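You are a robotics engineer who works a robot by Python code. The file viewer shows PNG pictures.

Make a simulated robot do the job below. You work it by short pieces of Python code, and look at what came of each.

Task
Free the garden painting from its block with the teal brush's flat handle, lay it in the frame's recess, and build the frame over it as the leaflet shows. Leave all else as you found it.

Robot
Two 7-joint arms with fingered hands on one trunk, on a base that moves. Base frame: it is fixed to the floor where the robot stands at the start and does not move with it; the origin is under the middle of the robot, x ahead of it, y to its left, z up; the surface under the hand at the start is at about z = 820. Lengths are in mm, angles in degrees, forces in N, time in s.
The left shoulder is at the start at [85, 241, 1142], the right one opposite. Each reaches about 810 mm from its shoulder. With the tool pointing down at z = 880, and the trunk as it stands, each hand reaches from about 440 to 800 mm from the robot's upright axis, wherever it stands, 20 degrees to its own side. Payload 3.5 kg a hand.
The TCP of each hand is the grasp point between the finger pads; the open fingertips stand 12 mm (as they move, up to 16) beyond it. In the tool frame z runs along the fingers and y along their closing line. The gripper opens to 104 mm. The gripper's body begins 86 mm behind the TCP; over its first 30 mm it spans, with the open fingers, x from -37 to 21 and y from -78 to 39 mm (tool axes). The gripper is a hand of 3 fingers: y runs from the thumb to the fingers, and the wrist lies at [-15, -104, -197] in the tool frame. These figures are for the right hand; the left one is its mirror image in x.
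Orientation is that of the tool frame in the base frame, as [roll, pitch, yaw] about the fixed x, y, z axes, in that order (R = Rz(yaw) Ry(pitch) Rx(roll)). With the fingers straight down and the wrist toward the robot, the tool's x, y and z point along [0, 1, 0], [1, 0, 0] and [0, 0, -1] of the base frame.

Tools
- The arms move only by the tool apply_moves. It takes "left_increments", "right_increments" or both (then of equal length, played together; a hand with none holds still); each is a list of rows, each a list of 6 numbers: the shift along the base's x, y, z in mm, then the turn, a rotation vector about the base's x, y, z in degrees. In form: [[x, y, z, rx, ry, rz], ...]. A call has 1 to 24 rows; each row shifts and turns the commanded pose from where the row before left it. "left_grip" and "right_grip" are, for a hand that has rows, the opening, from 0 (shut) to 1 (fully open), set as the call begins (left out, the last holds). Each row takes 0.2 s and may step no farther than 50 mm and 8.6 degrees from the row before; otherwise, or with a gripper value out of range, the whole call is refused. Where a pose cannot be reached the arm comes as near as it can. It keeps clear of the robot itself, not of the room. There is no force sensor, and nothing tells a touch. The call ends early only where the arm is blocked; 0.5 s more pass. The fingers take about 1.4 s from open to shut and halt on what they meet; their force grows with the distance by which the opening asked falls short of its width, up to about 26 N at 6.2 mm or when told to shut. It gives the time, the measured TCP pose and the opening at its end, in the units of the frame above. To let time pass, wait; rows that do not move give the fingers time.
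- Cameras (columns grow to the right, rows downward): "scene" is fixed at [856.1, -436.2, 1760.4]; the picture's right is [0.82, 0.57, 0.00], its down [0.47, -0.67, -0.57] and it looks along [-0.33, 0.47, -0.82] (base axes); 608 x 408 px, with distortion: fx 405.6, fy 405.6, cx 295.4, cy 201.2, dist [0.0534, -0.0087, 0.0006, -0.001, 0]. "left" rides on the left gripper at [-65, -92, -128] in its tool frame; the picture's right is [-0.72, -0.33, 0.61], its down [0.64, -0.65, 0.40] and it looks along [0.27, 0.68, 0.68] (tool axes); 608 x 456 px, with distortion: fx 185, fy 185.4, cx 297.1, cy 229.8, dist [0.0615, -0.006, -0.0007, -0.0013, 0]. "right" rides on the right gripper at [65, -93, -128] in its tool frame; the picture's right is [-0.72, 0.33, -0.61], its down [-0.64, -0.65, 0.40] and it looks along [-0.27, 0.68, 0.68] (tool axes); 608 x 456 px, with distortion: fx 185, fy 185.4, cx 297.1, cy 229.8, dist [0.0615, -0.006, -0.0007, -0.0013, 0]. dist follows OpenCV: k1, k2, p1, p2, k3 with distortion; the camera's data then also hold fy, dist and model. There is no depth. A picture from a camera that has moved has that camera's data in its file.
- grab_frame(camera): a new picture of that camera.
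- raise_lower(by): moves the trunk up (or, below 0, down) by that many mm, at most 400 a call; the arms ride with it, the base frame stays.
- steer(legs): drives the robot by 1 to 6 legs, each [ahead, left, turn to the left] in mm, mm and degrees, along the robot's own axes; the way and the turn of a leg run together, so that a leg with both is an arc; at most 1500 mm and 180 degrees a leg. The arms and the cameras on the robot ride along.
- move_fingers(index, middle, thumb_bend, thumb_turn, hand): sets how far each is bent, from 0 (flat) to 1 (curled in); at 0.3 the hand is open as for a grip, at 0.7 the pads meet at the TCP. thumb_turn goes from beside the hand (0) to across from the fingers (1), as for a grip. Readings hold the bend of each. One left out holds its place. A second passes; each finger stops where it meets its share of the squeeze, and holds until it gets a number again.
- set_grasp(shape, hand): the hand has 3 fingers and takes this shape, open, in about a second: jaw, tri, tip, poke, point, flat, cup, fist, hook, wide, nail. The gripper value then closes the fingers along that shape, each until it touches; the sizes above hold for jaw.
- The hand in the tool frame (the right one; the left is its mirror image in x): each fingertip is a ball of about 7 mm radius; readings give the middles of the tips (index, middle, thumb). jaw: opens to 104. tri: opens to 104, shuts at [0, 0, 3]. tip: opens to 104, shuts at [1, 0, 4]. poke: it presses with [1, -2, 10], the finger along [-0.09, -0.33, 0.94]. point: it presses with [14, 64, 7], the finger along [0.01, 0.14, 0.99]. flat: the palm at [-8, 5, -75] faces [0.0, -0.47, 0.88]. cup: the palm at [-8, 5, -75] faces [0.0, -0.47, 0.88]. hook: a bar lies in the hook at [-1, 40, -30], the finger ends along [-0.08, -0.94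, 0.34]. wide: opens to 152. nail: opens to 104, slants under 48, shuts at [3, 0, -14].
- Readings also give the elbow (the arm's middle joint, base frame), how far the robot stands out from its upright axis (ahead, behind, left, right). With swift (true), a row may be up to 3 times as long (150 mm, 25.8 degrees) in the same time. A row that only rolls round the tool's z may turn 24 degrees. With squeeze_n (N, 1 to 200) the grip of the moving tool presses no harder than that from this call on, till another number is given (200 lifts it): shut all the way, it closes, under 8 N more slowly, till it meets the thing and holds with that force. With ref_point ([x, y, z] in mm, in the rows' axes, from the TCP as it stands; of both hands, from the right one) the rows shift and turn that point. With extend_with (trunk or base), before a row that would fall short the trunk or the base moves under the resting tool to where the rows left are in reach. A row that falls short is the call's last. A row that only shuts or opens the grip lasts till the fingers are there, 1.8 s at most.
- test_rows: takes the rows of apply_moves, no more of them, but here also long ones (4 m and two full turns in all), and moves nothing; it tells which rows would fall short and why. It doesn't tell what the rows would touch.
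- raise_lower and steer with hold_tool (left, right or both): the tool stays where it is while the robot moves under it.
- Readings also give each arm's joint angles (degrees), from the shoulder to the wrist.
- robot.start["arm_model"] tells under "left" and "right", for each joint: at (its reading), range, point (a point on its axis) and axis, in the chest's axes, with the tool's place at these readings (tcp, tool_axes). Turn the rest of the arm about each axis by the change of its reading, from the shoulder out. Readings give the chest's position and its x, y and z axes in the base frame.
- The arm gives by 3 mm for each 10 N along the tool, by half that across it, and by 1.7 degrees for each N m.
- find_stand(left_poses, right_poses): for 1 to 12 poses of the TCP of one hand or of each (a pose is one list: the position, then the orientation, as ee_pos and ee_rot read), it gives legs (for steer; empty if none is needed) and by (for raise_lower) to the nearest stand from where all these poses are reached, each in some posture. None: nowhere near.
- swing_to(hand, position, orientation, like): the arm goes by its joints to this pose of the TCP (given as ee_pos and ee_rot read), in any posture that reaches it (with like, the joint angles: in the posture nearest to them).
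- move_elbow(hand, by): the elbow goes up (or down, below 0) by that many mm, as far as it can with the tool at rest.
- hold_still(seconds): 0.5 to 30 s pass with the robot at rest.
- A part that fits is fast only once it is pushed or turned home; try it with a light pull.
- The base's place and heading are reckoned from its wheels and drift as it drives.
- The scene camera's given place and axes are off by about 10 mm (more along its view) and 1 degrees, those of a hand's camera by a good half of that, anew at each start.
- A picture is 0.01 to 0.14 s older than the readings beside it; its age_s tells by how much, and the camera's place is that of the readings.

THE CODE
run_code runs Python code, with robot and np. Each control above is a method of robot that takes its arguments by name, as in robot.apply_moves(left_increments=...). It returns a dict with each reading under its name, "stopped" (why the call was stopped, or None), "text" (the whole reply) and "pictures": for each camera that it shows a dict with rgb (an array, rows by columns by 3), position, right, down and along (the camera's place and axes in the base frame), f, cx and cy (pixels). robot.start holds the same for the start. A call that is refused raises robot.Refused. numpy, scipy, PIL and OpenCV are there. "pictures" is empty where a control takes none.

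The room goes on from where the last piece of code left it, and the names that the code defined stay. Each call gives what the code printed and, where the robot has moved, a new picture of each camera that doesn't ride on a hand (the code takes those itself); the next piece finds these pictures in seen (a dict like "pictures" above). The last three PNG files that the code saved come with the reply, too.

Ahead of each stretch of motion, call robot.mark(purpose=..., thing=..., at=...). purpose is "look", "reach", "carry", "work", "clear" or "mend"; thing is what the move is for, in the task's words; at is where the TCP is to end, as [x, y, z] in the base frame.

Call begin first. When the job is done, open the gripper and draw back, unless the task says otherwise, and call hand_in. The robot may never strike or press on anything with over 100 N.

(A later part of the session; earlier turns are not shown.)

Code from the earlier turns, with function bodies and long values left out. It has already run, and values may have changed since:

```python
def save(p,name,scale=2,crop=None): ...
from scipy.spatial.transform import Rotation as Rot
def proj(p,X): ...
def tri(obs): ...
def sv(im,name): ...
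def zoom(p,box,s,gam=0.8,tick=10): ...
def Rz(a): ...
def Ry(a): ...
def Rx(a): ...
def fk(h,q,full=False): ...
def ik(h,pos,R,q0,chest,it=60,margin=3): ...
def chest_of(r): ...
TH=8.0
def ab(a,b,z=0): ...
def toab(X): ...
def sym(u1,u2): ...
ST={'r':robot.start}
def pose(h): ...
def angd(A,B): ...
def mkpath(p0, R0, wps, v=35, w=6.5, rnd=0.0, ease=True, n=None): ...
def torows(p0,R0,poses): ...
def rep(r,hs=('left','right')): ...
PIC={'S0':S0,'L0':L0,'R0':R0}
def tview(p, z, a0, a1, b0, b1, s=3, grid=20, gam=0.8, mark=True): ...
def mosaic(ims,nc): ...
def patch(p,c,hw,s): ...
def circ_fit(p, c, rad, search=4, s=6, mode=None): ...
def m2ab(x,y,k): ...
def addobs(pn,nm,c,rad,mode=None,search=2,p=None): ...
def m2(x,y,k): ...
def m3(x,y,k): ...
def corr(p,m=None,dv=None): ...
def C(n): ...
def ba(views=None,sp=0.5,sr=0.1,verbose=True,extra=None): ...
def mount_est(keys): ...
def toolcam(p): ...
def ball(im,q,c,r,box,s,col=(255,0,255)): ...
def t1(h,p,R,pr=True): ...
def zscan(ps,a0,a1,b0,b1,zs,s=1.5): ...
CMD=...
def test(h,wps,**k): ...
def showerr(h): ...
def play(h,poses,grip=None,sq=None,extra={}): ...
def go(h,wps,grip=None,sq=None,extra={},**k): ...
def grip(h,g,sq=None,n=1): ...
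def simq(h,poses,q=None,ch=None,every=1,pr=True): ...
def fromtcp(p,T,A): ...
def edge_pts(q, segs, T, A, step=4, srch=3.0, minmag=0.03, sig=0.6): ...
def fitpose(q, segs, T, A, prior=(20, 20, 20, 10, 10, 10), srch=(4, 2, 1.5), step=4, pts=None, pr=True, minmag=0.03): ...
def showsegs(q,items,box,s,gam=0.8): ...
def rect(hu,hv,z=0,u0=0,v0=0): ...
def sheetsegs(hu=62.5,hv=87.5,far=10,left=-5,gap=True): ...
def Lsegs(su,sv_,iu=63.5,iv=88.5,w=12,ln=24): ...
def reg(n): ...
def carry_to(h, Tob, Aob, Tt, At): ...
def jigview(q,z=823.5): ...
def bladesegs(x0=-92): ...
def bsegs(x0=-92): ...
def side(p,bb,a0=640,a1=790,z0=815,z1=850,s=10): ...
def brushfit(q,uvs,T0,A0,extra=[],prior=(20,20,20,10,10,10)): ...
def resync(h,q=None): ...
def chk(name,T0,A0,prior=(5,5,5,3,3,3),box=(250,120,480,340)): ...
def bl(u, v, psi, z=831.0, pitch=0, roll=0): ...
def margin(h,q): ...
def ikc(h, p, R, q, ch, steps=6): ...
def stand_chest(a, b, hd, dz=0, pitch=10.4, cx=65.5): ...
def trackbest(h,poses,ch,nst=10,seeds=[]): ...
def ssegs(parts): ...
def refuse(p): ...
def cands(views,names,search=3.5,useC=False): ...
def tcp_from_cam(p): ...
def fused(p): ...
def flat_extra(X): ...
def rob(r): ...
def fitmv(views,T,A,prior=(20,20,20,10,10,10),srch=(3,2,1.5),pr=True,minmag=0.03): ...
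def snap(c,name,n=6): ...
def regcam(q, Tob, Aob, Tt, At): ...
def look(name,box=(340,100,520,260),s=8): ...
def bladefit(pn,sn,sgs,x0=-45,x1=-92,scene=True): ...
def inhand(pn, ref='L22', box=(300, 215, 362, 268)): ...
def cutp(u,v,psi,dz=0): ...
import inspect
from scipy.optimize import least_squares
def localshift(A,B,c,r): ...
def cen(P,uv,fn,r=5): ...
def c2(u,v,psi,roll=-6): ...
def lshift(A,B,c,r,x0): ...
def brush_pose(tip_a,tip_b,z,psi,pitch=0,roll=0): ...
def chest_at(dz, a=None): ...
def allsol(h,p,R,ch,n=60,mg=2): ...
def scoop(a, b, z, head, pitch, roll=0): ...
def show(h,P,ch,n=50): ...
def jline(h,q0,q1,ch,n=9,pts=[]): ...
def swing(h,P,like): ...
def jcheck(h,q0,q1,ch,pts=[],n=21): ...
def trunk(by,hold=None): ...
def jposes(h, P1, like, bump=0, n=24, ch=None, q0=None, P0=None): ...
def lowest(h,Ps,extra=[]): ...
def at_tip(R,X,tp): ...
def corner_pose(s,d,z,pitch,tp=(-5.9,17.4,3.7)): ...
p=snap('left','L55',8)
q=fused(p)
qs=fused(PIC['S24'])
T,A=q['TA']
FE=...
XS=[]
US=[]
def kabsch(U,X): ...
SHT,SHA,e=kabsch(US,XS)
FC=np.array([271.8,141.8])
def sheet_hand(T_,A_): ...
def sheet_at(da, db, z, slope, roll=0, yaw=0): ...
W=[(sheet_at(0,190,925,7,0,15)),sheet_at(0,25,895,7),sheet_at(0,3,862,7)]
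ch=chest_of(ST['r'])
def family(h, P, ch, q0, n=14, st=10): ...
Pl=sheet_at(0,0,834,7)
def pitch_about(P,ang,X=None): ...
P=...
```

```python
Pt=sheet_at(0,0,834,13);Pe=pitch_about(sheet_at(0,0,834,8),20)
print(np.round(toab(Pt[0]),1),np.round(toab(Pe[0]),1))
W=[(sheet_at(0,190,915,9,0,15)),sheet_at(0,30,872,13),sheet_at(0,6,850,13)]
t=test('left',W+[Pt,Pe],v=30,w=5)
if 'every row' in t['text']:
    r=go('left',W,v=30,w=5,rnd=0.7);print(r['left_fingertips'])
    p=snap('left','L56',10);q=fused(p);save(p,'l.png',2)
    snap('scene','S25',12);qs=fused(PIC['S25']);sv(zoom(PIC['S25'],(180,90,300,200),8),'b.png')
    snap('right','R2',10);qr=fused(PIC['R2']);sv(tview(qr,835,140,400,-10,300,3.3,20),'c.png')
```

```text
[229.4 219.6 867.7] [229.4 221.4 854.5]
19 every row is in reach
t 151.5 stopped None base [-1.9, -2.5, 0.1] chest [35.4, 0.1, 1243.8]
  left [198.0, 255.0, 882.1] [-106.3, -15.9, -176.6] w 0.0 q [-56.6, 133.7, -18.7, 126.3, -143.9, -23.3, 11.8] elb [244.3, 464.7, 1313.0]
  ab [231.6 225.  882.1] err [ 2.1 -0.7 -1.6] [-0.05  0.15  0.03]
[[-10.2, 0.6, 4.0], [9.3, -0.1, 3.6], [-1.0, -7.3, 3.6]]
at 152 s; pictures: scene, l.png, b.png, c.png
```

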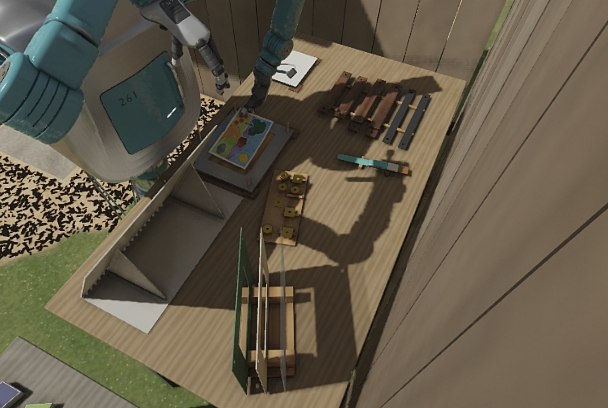

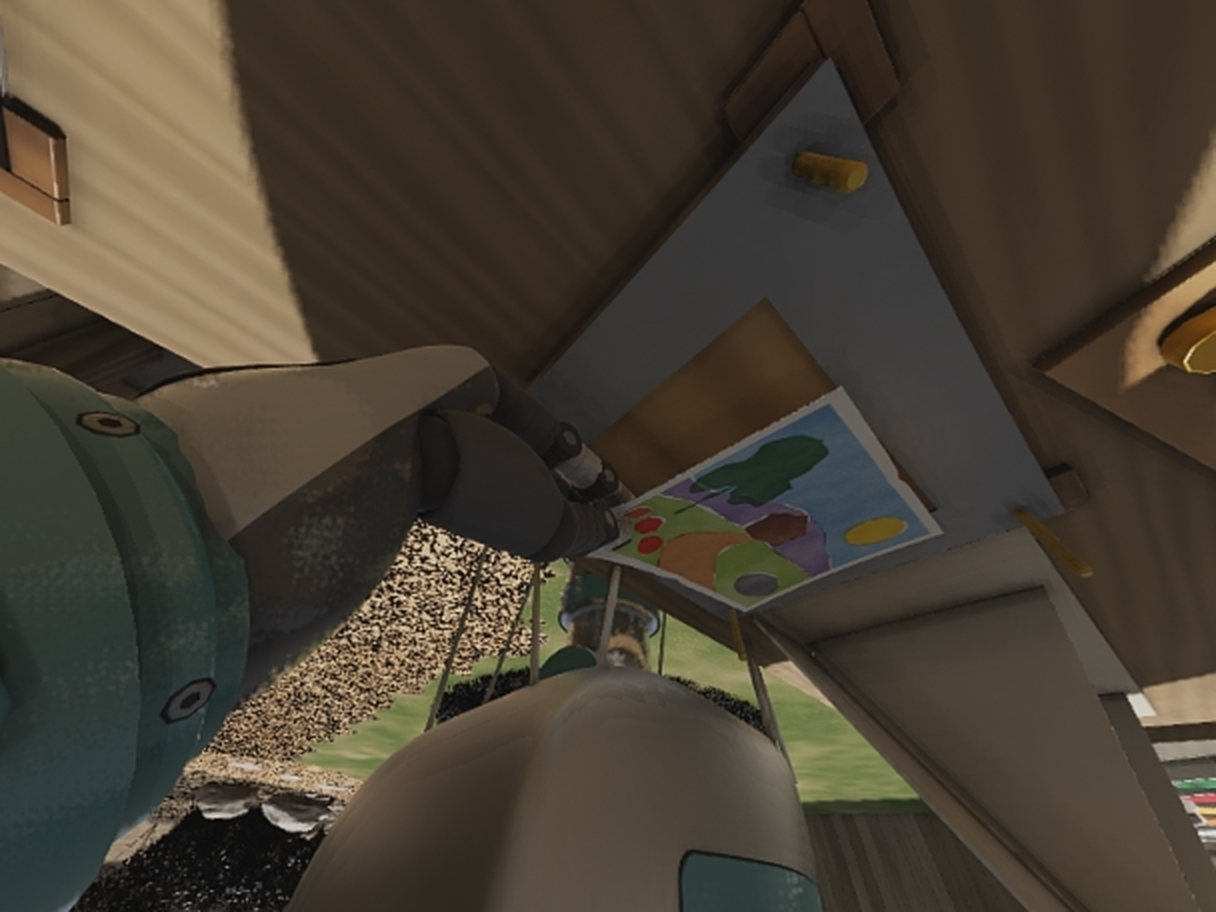

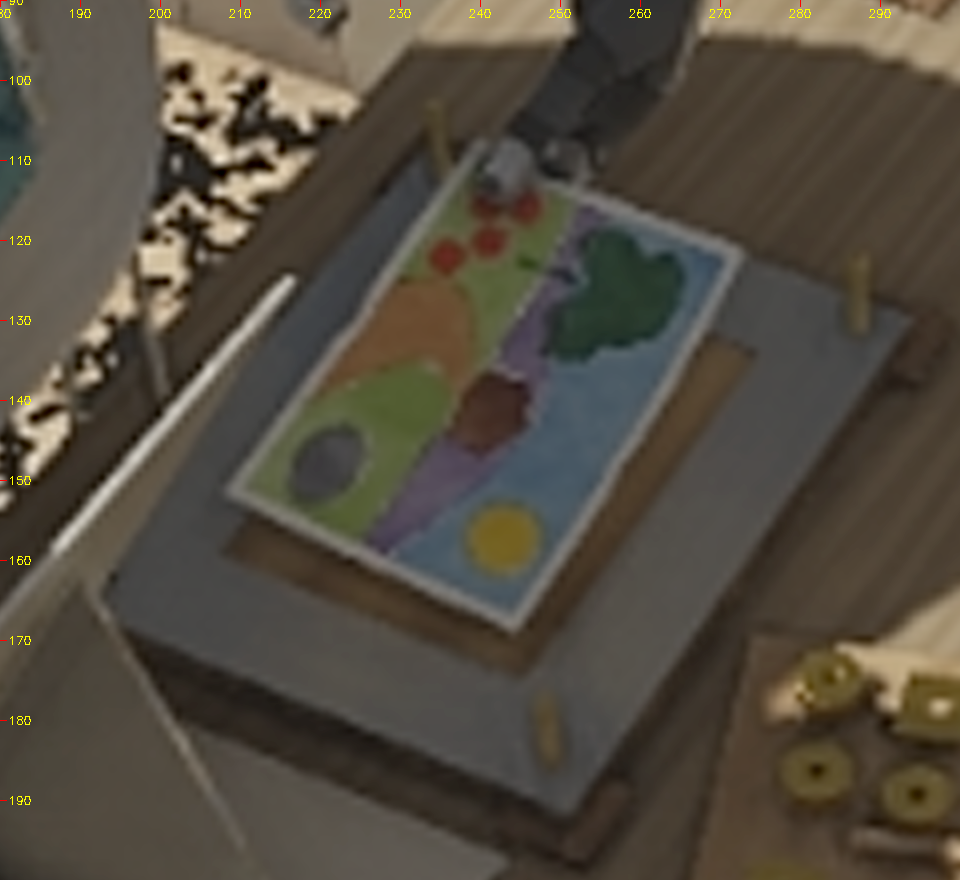

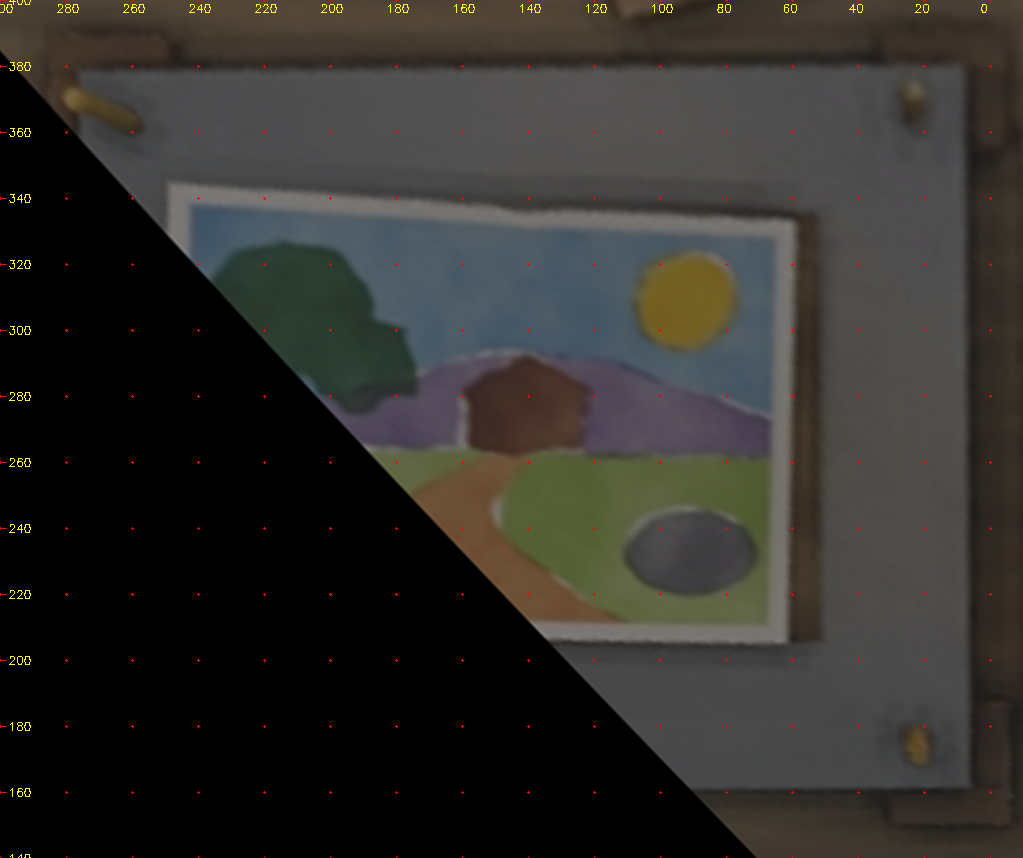

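```python
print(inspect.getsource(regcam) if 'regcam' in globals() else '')
def movecam(q,d):
    # d: 3 shifts (mm, base) and 3 turns (deg, base) of the camera about its own centre
    o=dict(q);D=Rot.from_rotvec(np.radians(d[3:])).as_matrix();o['position']=np.array(q['position'])+d[:3]
    for k in ('right','down','along'): o[k]=D@np.array(q[k])
    if 'TA' in q:
        T,A=q['TA'];o['TA']=(o['position']+D@(T-np.array(q['position'])),D@A)
    return o
CP=dict(left=(0.7,0.12),right=(1.5,0.3),scene=(2.0,0.1))
def fitmodel(views,model,x0,sig,srch=(3,2,1.5),pr=True,minmag=0.04,cp=CP):
    # views: (cam, [keys], step, sigma_px); model(x)-> dict key -> (P0,P1) in the base frame
    x0=np.array(x0,float);nx=len(x0);z=np.zeros(nx+6*len(views));sg=np.r_[sig,np.concatenate([[cp[v[0]['cam']][0]]*3+[cp[v[0]['cam']][1]]*3 for v in views])]
    cams=lambda z:[movecam(v[0],z[nx+6*i:nx+6*i+6]) for i,v in enumerate(views)]
    def part(M,k):
        if isinstance(k,str): return M[k][:2]
        P0,P1=M[k[0]][:2];return P0+(P1-P0)*k[1],P0+(P1-P0)*k[2]
    for s in srch:
        M=model(x0+z[:nx]);E=[]
        for c,v in zip(cams(z),views):
            S=[part(M,k) for k in v[1]];X,U_,N,I=edge_pts(c,S,np.zeros(3),np.eye(3),v[2],s if c['cam']!='scene' else min(s,1.6),minmag)
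            f=np.array([(x-S[i][0])@(S[i][1]-S[i][0])/np.sum((S[i][1]-S[i][0])**2) for x,i in zip(X,I)]);E.append((f,U_,N,I))
        def raw(z):
            M=model(x0+z[:nx]);o=[]
            for c,v,(f,U_,N,I) in zip(cams(z),views,E):
                if not len(f): o.append(np.zeros(0));continue
                S=np.array([part(M,k) for k in v[1]]);X=S[I,0]+(S[I,1]-S[I,0])*f[:,None];o.append(((proj(c,X)-U_)*N).sum(1))
            return o
        so=least_squares(lambda z:np.concatenate([rob(e/v[3])*0.5 for e,v in zip(raw(z),views)]+[z/sg]),z);z=so.x
    if pr:
        print('x',np.round(x0+z[:nx],2).tolist());print('sd',np.round(np.sqrt(np.diag(np.linalg.inv(so.jac.T@so.jac)))[:nx],2).tolist())
        for i,(e,Ei) in enumerate(zip(raw(z),E)):
            if len(e): print('   ',views[i][0]['cam'],np.round(z[nx+6*i:nx+6*i+6],2).tolist(),[round(float(np.median(e[Ei[3]==j])),2) for j in sorted(set(Ei[3]))])
    return x0+z[:nx],cams(z)
def rsegs(pre,T,A,hu,hv,z=0):
    c=lambda u,v:T+A@np.array([u,v,z]);return {pre+'N':(c(-hu,-hv),c(-hu,hv)),pre+'F':(c(hu,-hv),c(hu,hv)),pre+'R':(c(-hu,-hv),c(hu,-hv)),pre+'L':(c(-hu,hv),c(hu,hv))}
def frame_model(x):
    T,A=ab(x[0],x[1],x[2]),Rz(TH+x[3]);return {**rsegs('o',T,A,x[4],x[5]),**rsegs('r',T,A,x[6],x[7])}
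XF=[271.8,141.8,835,0.1,110,136,64.5,89.5]
def drawM(q,M,box,s,gam=0.6): return showsegs(q,[([m[:2] for m in M.values()],np.zeros(3),np.eye(3))],np.array(box),s,gam)
sv(drawM(q,frame_model(XF),(250,10,560,340),3.3),'a.png')
sv(drawM(fused(PIC['L37']),frame_model(XF),(110,260,280,456),5),'b.png')
```

```text
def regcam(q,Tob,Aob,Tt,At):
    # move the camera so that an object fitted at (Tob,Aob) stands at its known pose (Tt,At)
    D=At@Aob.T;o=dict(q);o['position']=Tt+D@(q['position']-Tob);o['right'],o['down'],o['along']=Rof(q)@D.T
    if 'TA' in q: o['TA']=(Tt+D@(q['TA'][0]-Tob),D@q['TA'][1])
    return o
at 152 s; pictures: a.png, b.png
```

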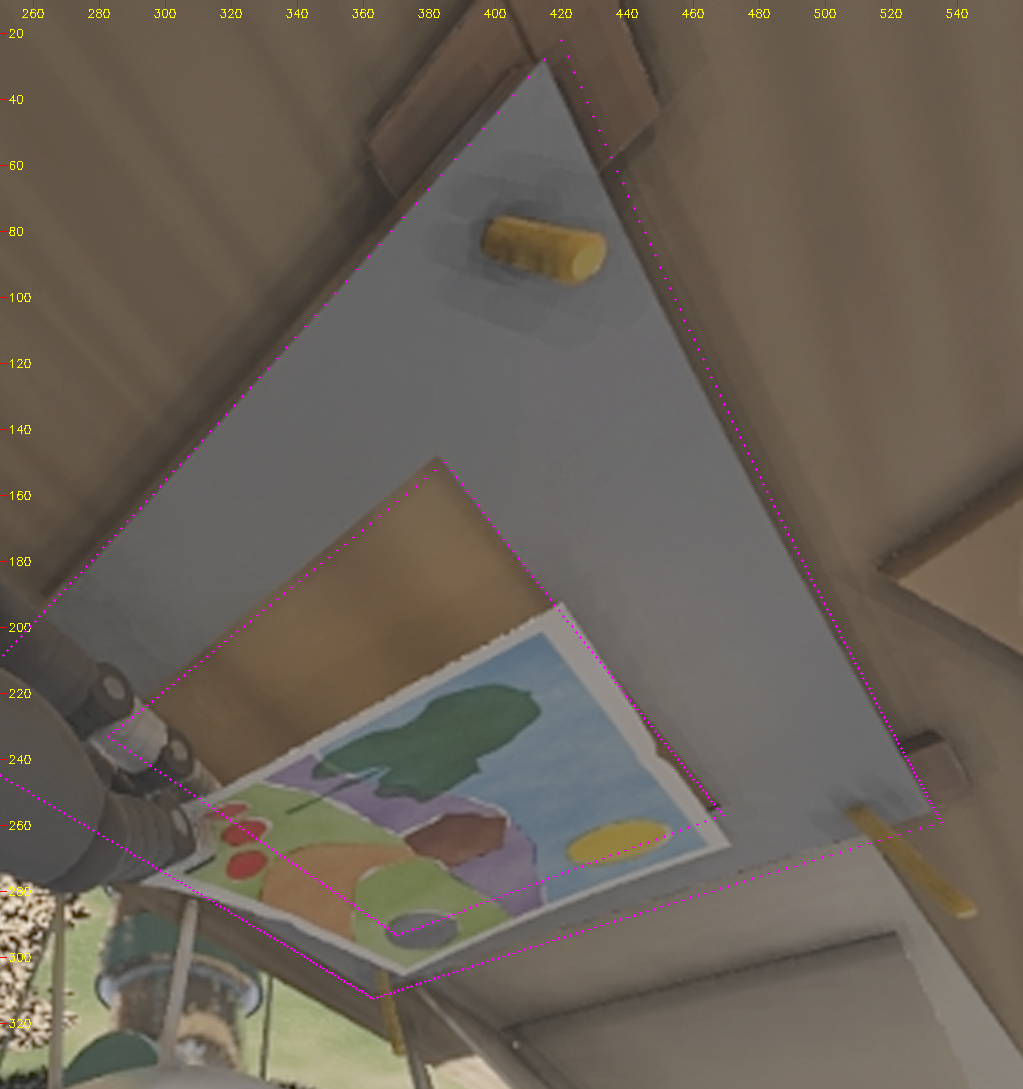

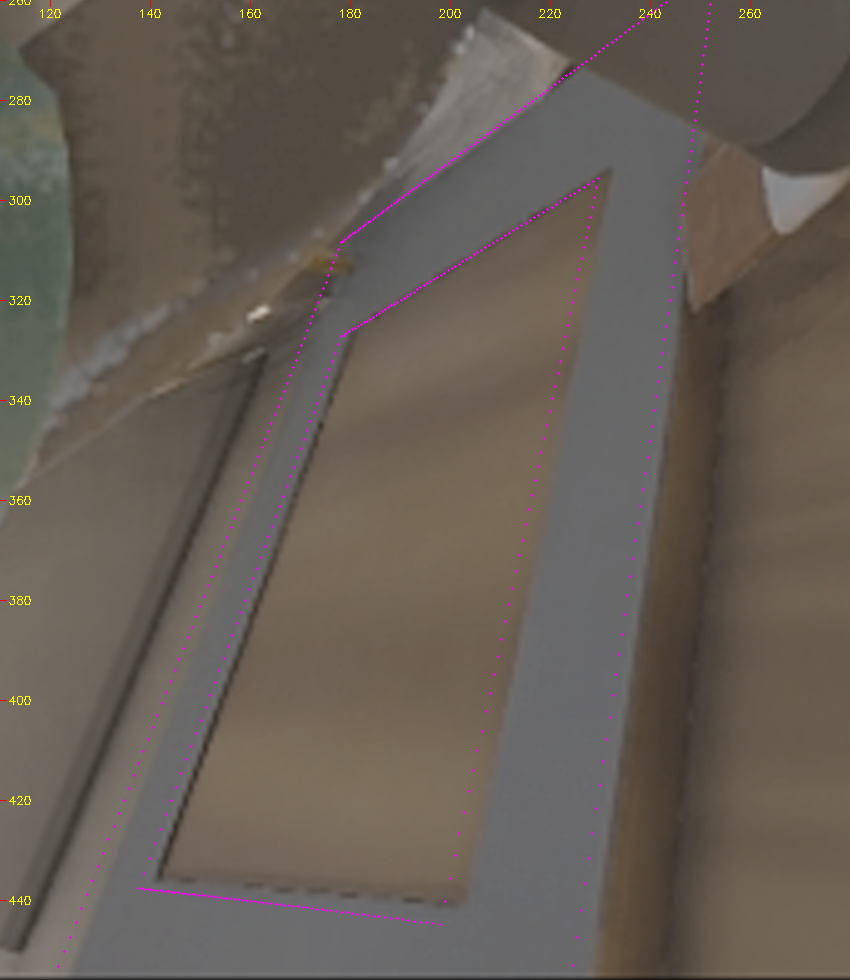

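```python
V=[(fused(PIC['L56']),[('oL',.45,.98),('oF',.02,.98),('rL',.3,.98),('rF',.75,.98),('oR',.55,.85)],4,.4),
   (fused(PIC['L37']),[('rL',.02,.98),('rN',.02,.98),('oL',.25,.7),('rR',.02,.98),('rF',.05,.95)],4,.5),
   (fused(PIC['R1']),[('rR',.02,.98),('rF',.02,.9),('rN',.02,.25),('oR',.02,.98),('oF',.02,.9)],4,.3),
   (fused(PIC['R2']),[('rR',.02,.98),('oR',.02,.98),('oF',.02,.95),('oN',.02,.25)],4,.3),
   (fused(PIC['S24']),[('rR',.02,.98),('rF',.02,.98),('rL',.02,.98),('rN',.02,.6),('oR',.15,.98),('oF',.02,.98),('oL',.1,.9)],5,.2)]
XF,cams=fitmodel(V,frame_model,[271,143,832,0.1,110,136,64.5,89.5],[5,5,5,1,3,3,3,3])
sv(drawM(cams[0],frame_model(XF),(250,10,560,340),3.3),'a.png')
sv(drawM(cams[1],frame_model(XF),(110,260,280,456),5),'b.png')
sv(drawM(cams[4],frame_model(XF),(180,90,300,200),8),'c.png')
```

```text
x [270.39, 142.47, 832.32, 0.43, 109.89, 134.96, 65.86, 91.05]
sd [0.6, 0.61, 0.7, 0.08, 0.22, 0.25, 0.15, 0.22]
    left [-0.25, 0.33, -0.31, 0.07, 0.04, -0.08] [-0.0, -0.02, -0.01, 0.04, -0.02]
    left [0.39, -0.17, 0.18, 0.05, -0.01, 0.12] [-0.03, -0.02, 0.27, -0.1, 0.04]
    right [-0.25, -0.49, 0.35, -0.19, 0.02, 0.02] [0.08, -0.01, -0.04, -0.04, 0.02]
    right [0.02, 0.1, 0.45, 0.03, -0.04, 0.04] [-0.06, 0.03, 0.02, -0.0]
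    scene [-0.66, -0.49, -0.45, 0.01, -0.01, 0.02] [0.04, -0.03, 0.29, 0.09, -0.01, -0.01, -0.1]
at 152 s; pictures: a.png, b.png, c.png
```

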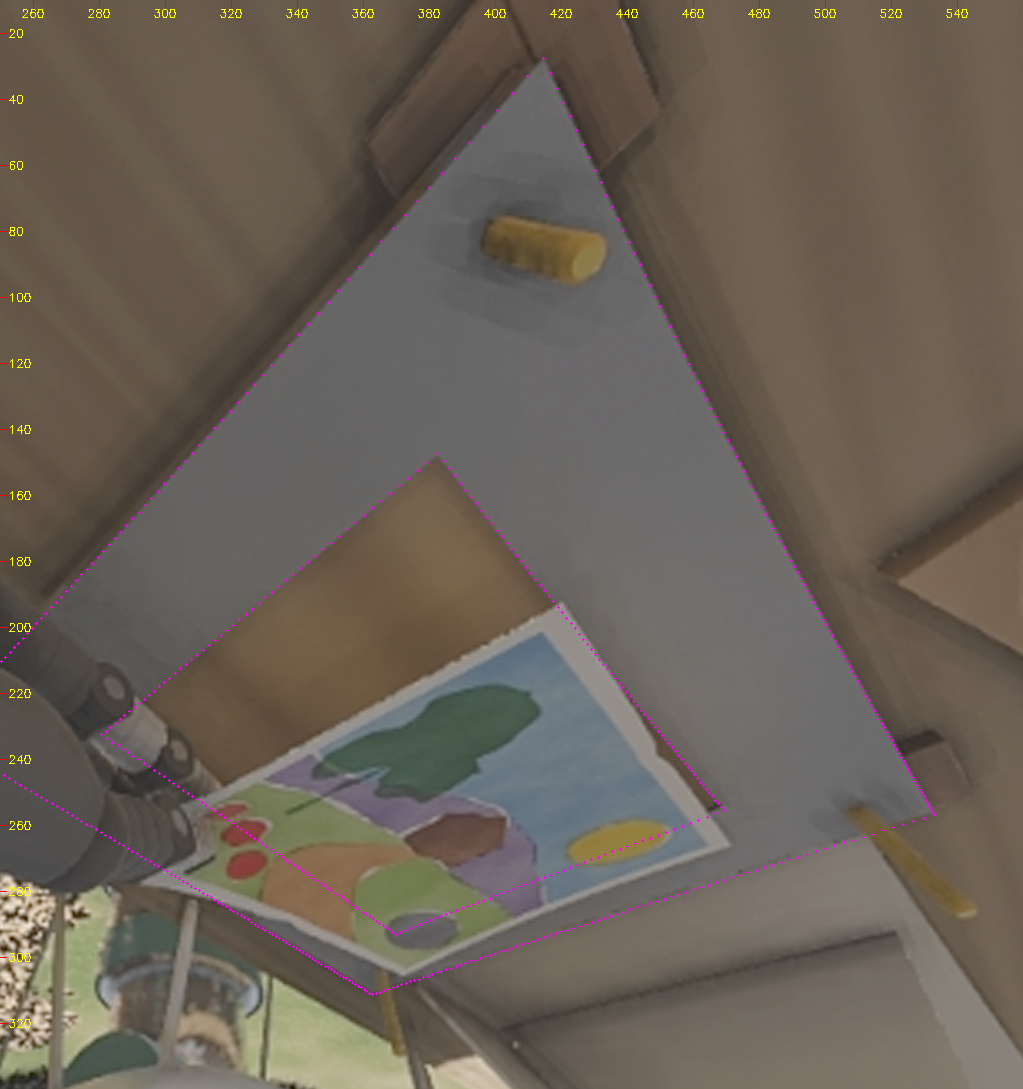

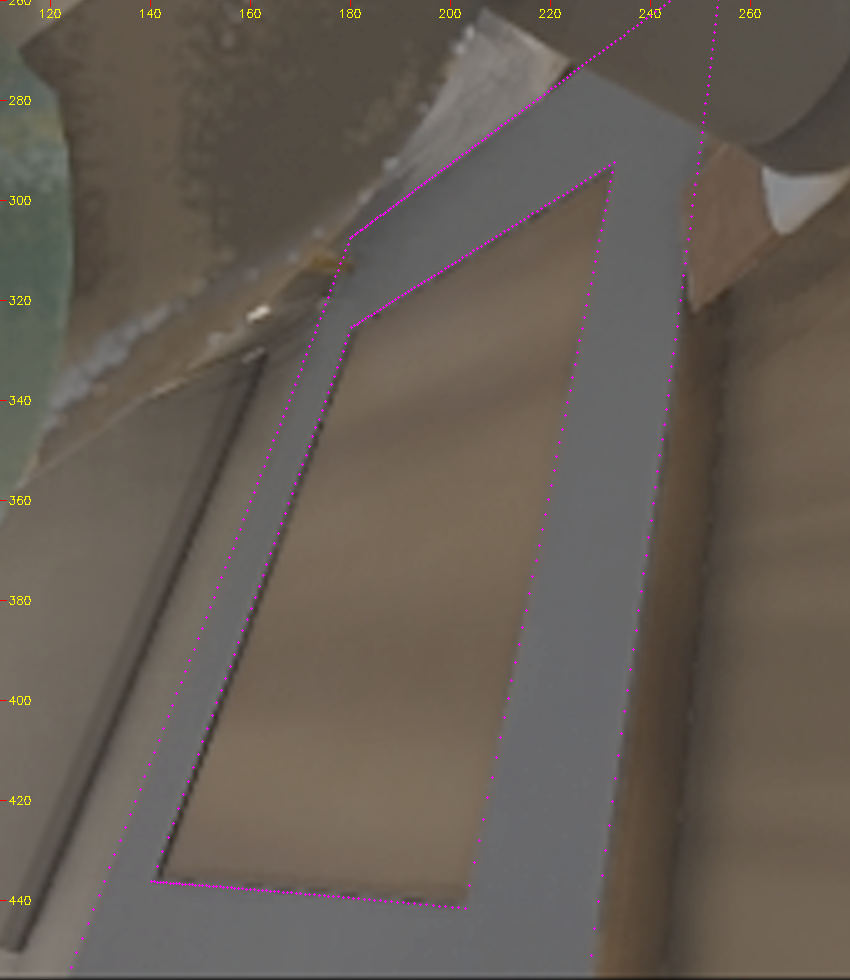

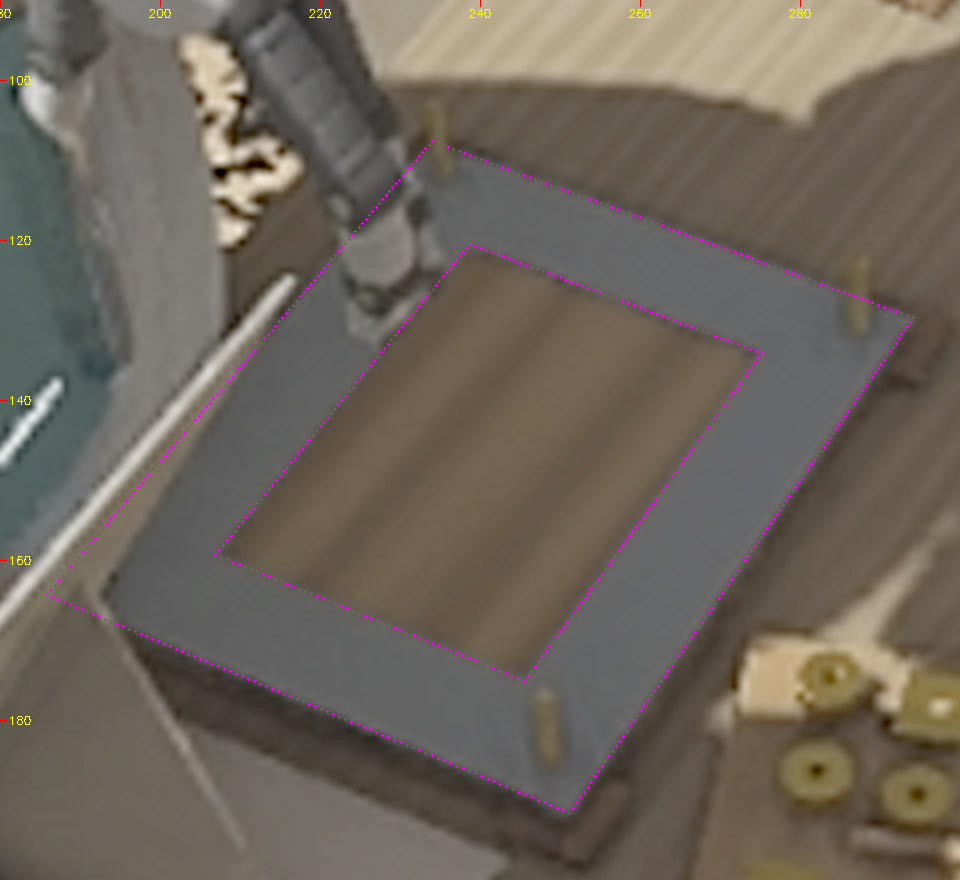

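```python
FT,FA=ab(*XF[:3]),Rz(TH+XF[3])
def tofr(X): return (np.array(X)-FT)@FA
def fr(u,v,z=0): return FT+FA@np.array([u,v,z],float)
SC=cams[4]
def scam(name): o=dict(SC);o['rgb']=PIC[name]['rgb'];return o
ql,qr,qs=cams[0],cams[3],scam('S25');qr0=fused(PIC['R2'])
def viaT(q0,a,b,z=835): return proj(q0,ab(a,b,z)[None])[0]
obs=dict(FL=[(ql,(420.3,192.5)),(qs,(273.2,121.2)),(qr,viaT(qr0,344.8,249.3))],FR=[(ql,(471.7,266.3)),(qs,(244.3,169.2)),(qr,viaT(qr0,333.6,58.8))],
         NR=[(ql,(372.3,305.6)),(qs,(207.8,151.6)),(qr,viaT(qr0,205.2,61.2))],NL=[(ql,(291,277.3)),(qs,(240.2,107.2))])
for k,o in obs.items():
    X,e=tri(o);print(k,np.round(tofr(X),1),e)
print('TCP',np.round(tofr(ql['TA'][0]),1),'cmd',np.round(tofr(CMD['left'][0]),1))
```

```text
FL [66.1 83.2 61.5] [0.3, 0.5, 0.3]
FR [ 60.8 -84.8  16.9] [0.3, 0.7, 0.4]
NR [-63.2 -81.8  25.2] [0.7, 0.7, 0.1]
NL [-47.2  84.   67.9] [0.8, 0.8]
TCP [-37.8  83.5  50.1] cmd [-40.3  83.4  51.4]
at 152 s; pictures: none, as the robot has not moved
```

```python
def rigid(P,X0,X1,rv_frame=(0,0,0)):
    D=Rot.from_rotvec(np.radians(FA@np.array(rv_frame,float))).as_matrix();return X1+D@(P[0]-X0),D@P[1]
P1=rigid(CMD['left'],fr(-1.2,-83.3,18),fr(0,-88.5,-0.5),(0,-2.5,1.6))
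pin=lambda P:P[0]+P[1]@np.array([0,-3,4.])
print(np.round(tofr(pin(P1)),1))
P2=rigid(P1,pin(P1),fr(tofr(pin(P1))[0],74.0,17),(14,0,0));print(np.round(tofr(P2[0]),1),np.round(P2[1][:,2]@FA,2),np.round(P2[1][:,0]@FA,2))
t=test('left',[P1,P2],v=7,w=4)
if 'every row' in t['text']:
    r=go('left',[P1,P2],v=7,w=4);print(r['left_fingertips'])
    p=snap('left','L57',10);q=fused(p);sv(drawM(q,frame_model(XF),(250,100,560,340),3.8),'a.png')
    snap('scene','S26',12);sv(zoom(PIC['S26'],(180,90,300,200),8,0.6),'b.png')
    snap('right','R3',10);qr=dict(cams[3]);qr['rgb']=PIC['R3']['rgb'];sv(tview(qr,831.5,180,360,20,260,4.5,20,0.6),'c.png')
```

```text
[-45.1  72.4  32.8]
[-45.2  79.   16.5] [-0.12 -0.86 -0.5 ] [-0.97  0.    0.24]
9 every row is in reach
t 153.8 stopped None base [-1.9, -2.5, 0.1] chest [35.2, 0.0, 1243.8]
  left [191.0, 249.1, 848.9] [-121.4, -13.8, -171.4] w 0.0 q [-59.5, 127.7, -8.6, 133.5, -137.4, 5.2, 10.1] elb [232.1, 483.8, 1291.3]
  ab [223.8 220.1 848.9] err [-0.8 -1.   0.1] [0.44 0.12 0.09]
[[-9.8, -0.3, 4.0], [9.3, -0.1, 3.6], [-1.7, -8.6, 4.8]]
at 154 s; pictures: scene, a.png, b.png, c.png
```

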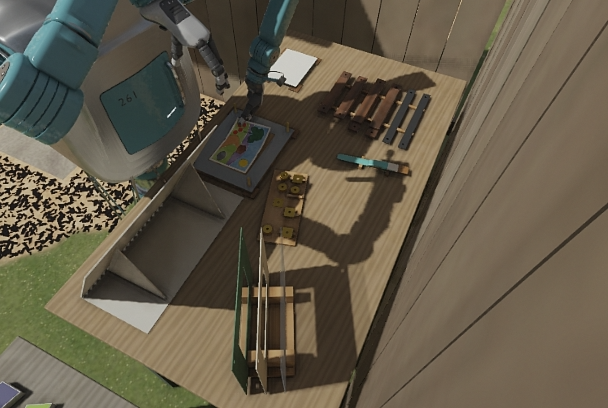

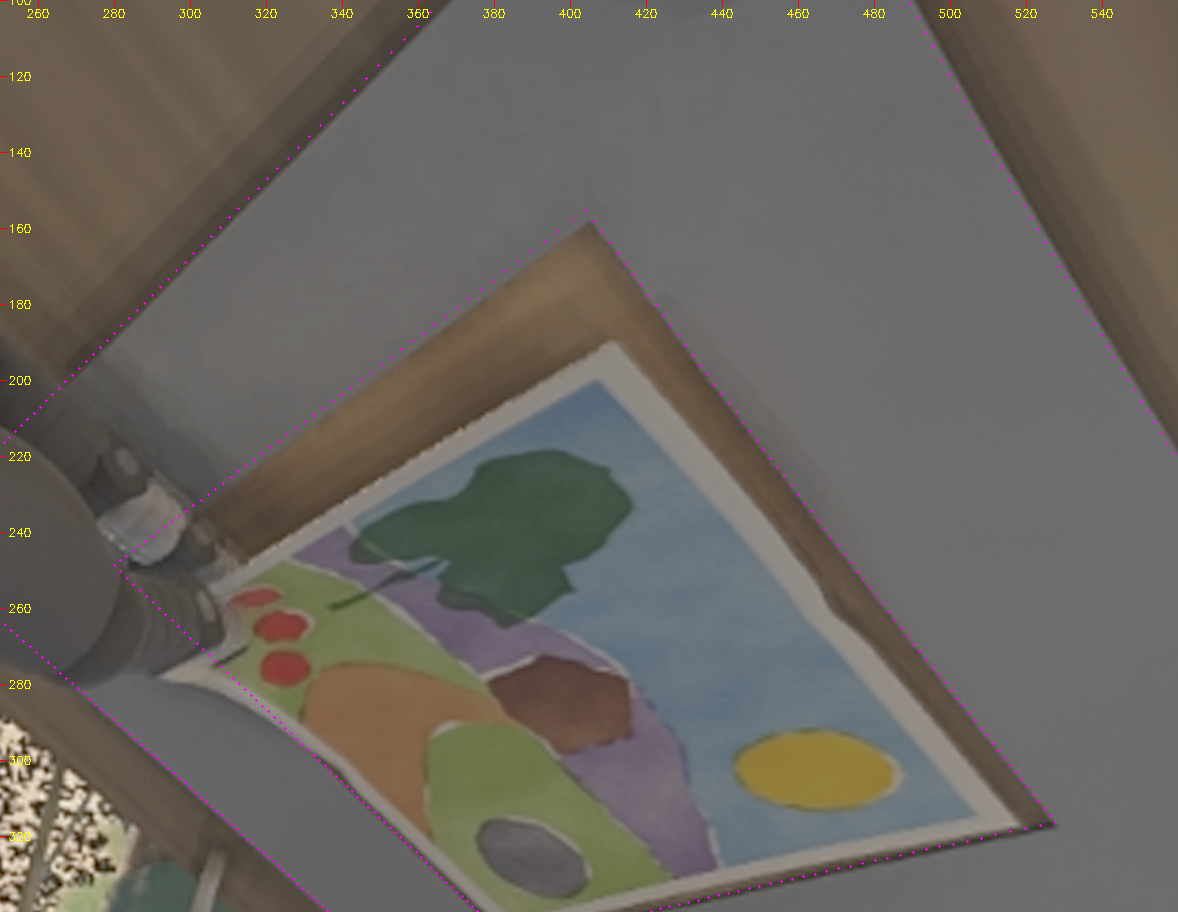

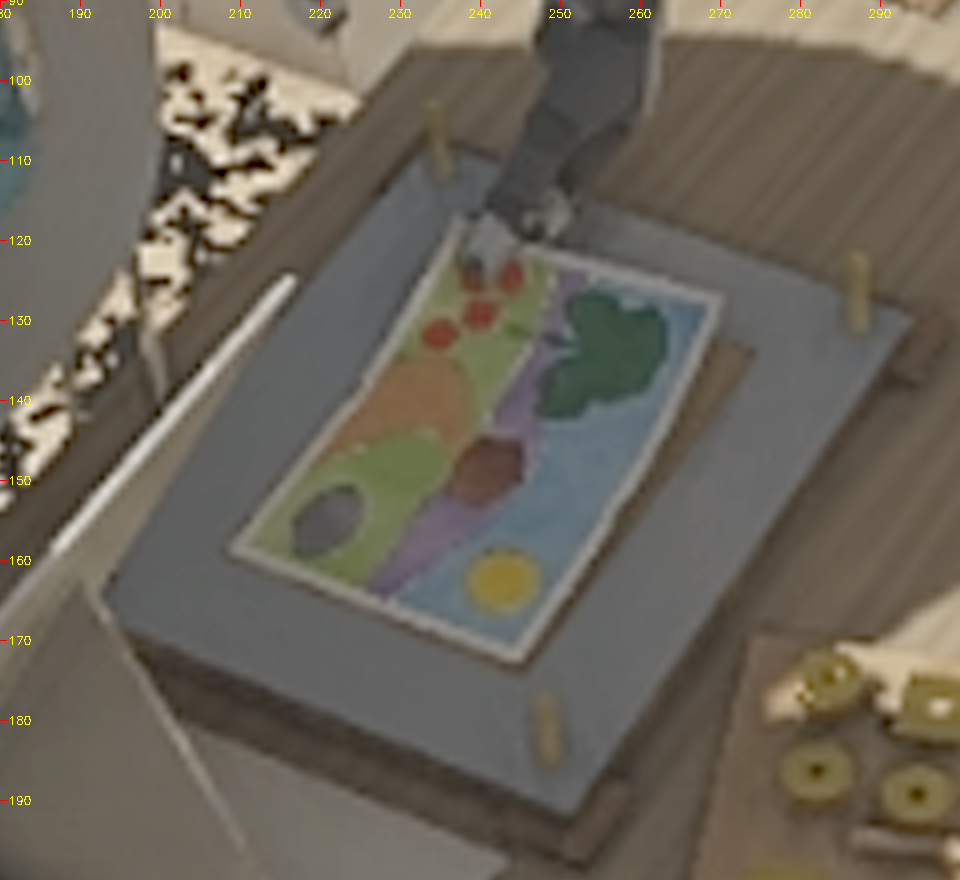

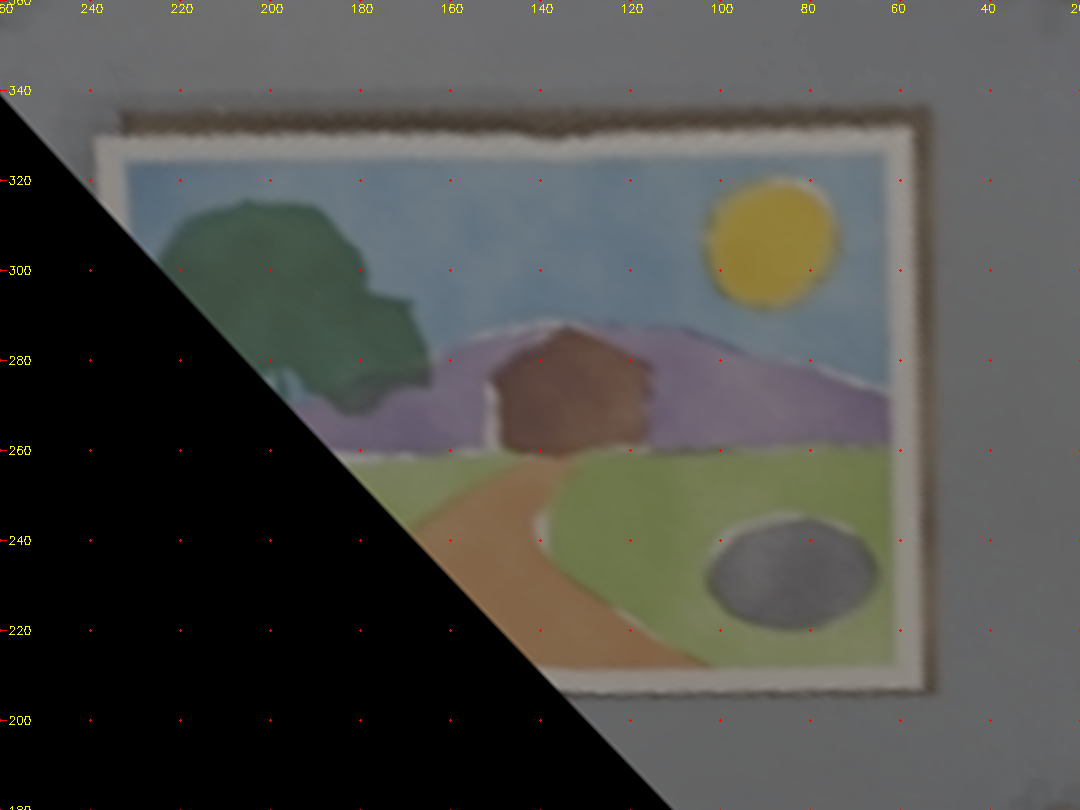

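```python
r=go('left',[(CMD['left'][0]+FA@np.array([3.8,-2,0]),None)],v=4)
robot.mark(purpose='clear',thing='garden painting',at=[float(x) for x in CMD['left'][0]+FA@np.array([0,32,0])])
r=robot.move_fingers(thumb_bend=0.57,hand='left');ST['r']=r;rep(r,('left',));print(r['left_fingertips'],r['left_bend'])
p=snap('left','L58',10);q=fused(p);sv(drawM(q,frame_model(XF),(250,100,560,340),3.8),'a.png')
snap('right','R4',10);qr=dict(cams[3]);qr['rgb']=PIC['R4']['rgb'];sv(tview(qr,831.5,180,360,20,260,4.5,20,0.6),'c.png')
```

```text
t 155.0 stopped None base [-1.9, -2.5, 0.1] chest [35.0, 0.1, 1243.9]
  left [193.4, 247.2, 848.8] [-121.3, -13.8, -171.4] w 0.0 q [-59.8, 128.2, -8.0, 133.3, -137.1, 5.1, 10.3] elb [234.9, 481.6, 1293.4]
  ab [225.9 217.9 848.8] err [-2.5 -1.3 -0. ] [0.34 0.12 0.11]
t 155.8 stopped None base [-1.9, -2.5, 0.1] chest [35.3, 0.1, 1243.8]
  left [193.6, 247.9, 847.5] [-121.1, -13.7, -171.4] w 1.2 q [-60.1, 127.9, -7.7, 133.2, -137.2, 5.0, 10.2] elb [232.1, 480.6, 1290.7]
[[-3.9, -13.3, -3.6], [10.0, -6.5, 0.9], [4.1, -25.3, 2.8]] [0.75, 0.74, 0.58, 1.0]
at 156 s; pictures: scene, a.png, c.png
```

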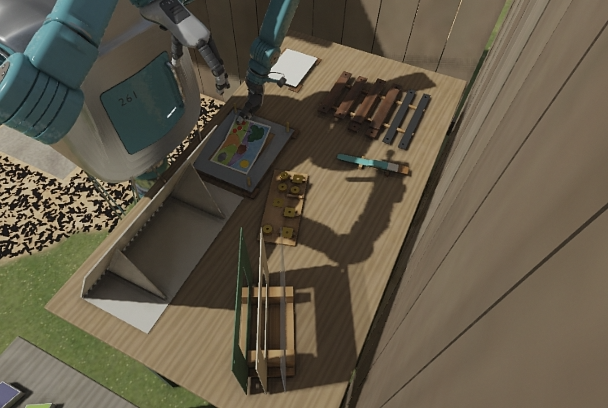

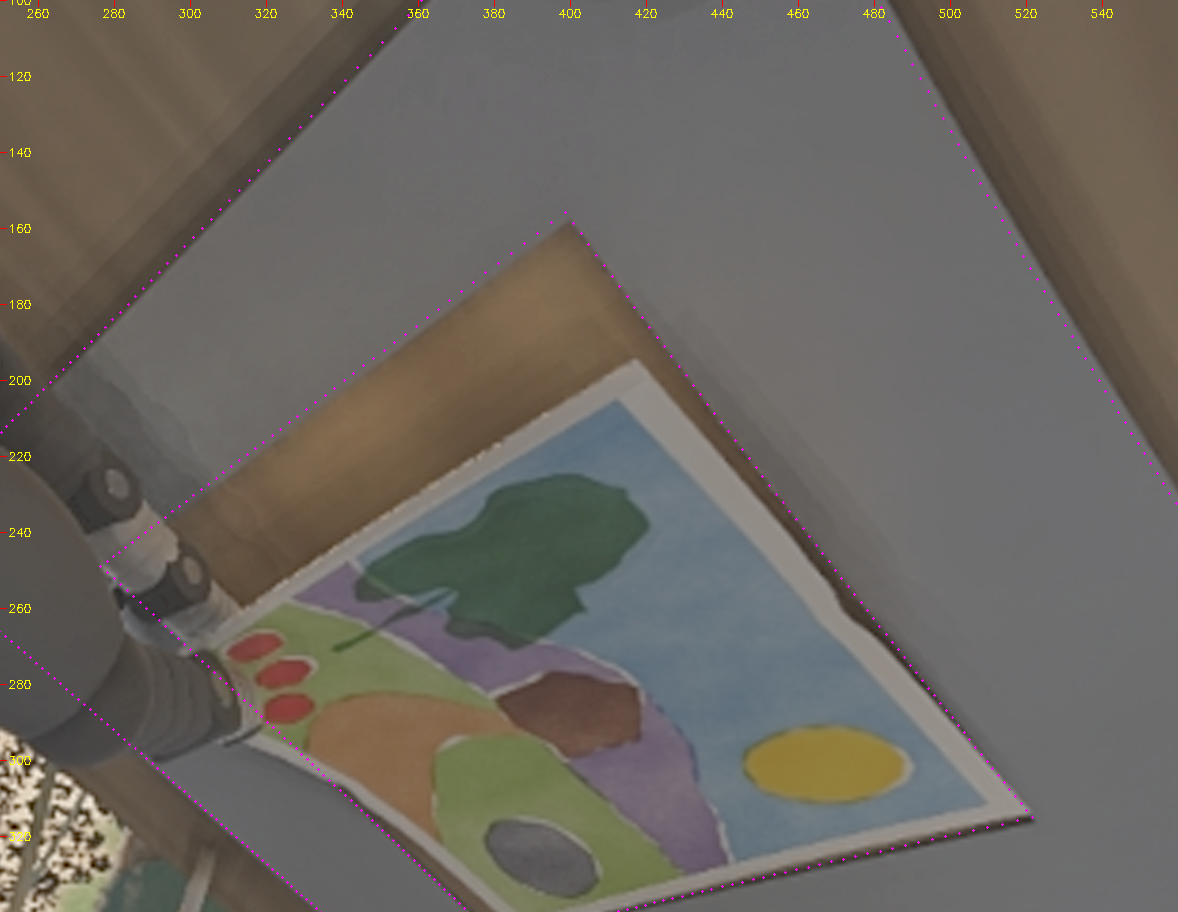

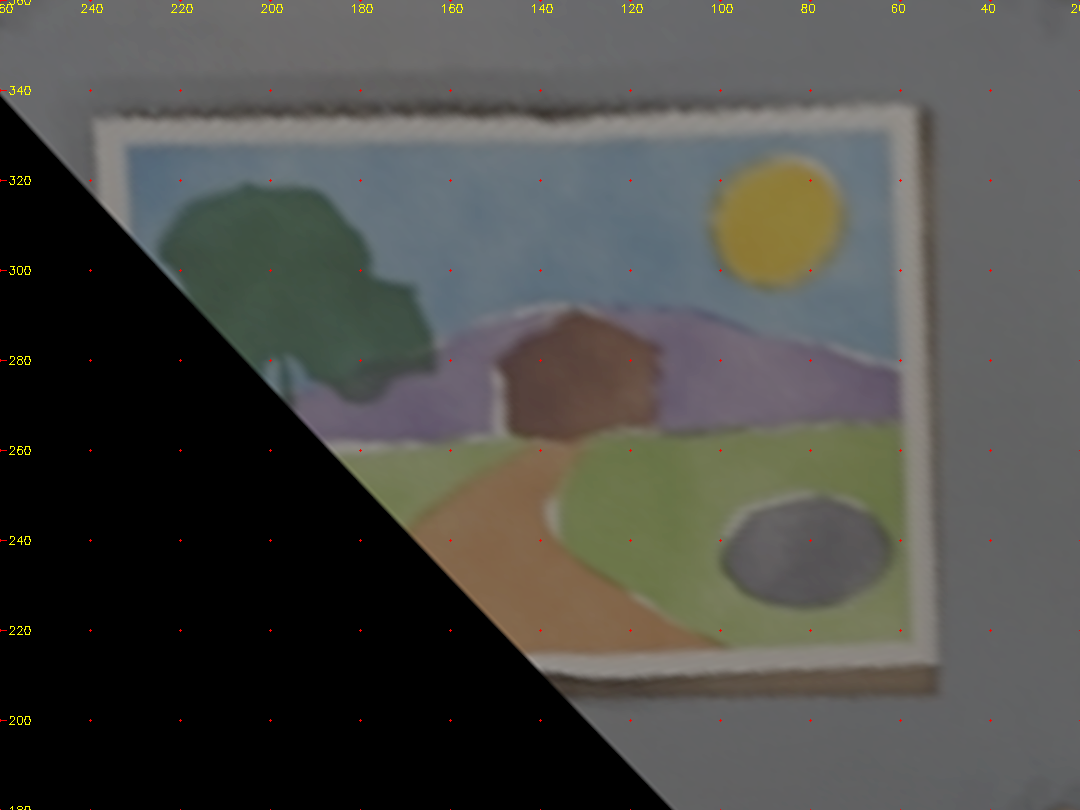

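```python
r=robot.move_fingers(index=0.685,middle=0.685,hand='left');ST['r']=r;rep(r,('left',));print(r['left_fingertips'],r['left_bend'])
p=snap('left','L59',10);q=fused(p);sv(drawM(q,frame_model(XF),(250,100,560,340),3.8),'a.png')
snap('right','R5',10);qr=dict(cams[3]);qr['rgb']=PIC['R5']['rgb'];sv(tview(qr,831.5,180,360,20,260,4.5,20,0.6),'c.png')
snap('scene','S27',12);sv(zoom(PIC['S27'],(180,90,300,200),8,0.6),'b.png')
```

```text
t 157.4 stopped None base [-2.0, -2.5, 0.1] chest [35.2, -0.6, 1244.6]
  left [195.1, 245.7, 849.5] [-121.4, -13.9, -171.2] w 7.2 q [-59.5, 128.5, -7.9, 133.6, -136.8, 5.1, 10.5] elb [235.0, 478.4, 1291.2]
[[-4.0, -6.2, 1.1], [9.1, -2.7, -0.4], [3.3, -27.0, 2.5]] [0.73, 0.73, 0.58, 1.0]
at 158 s; pictures: scene, a.png, c.png, b.png
```

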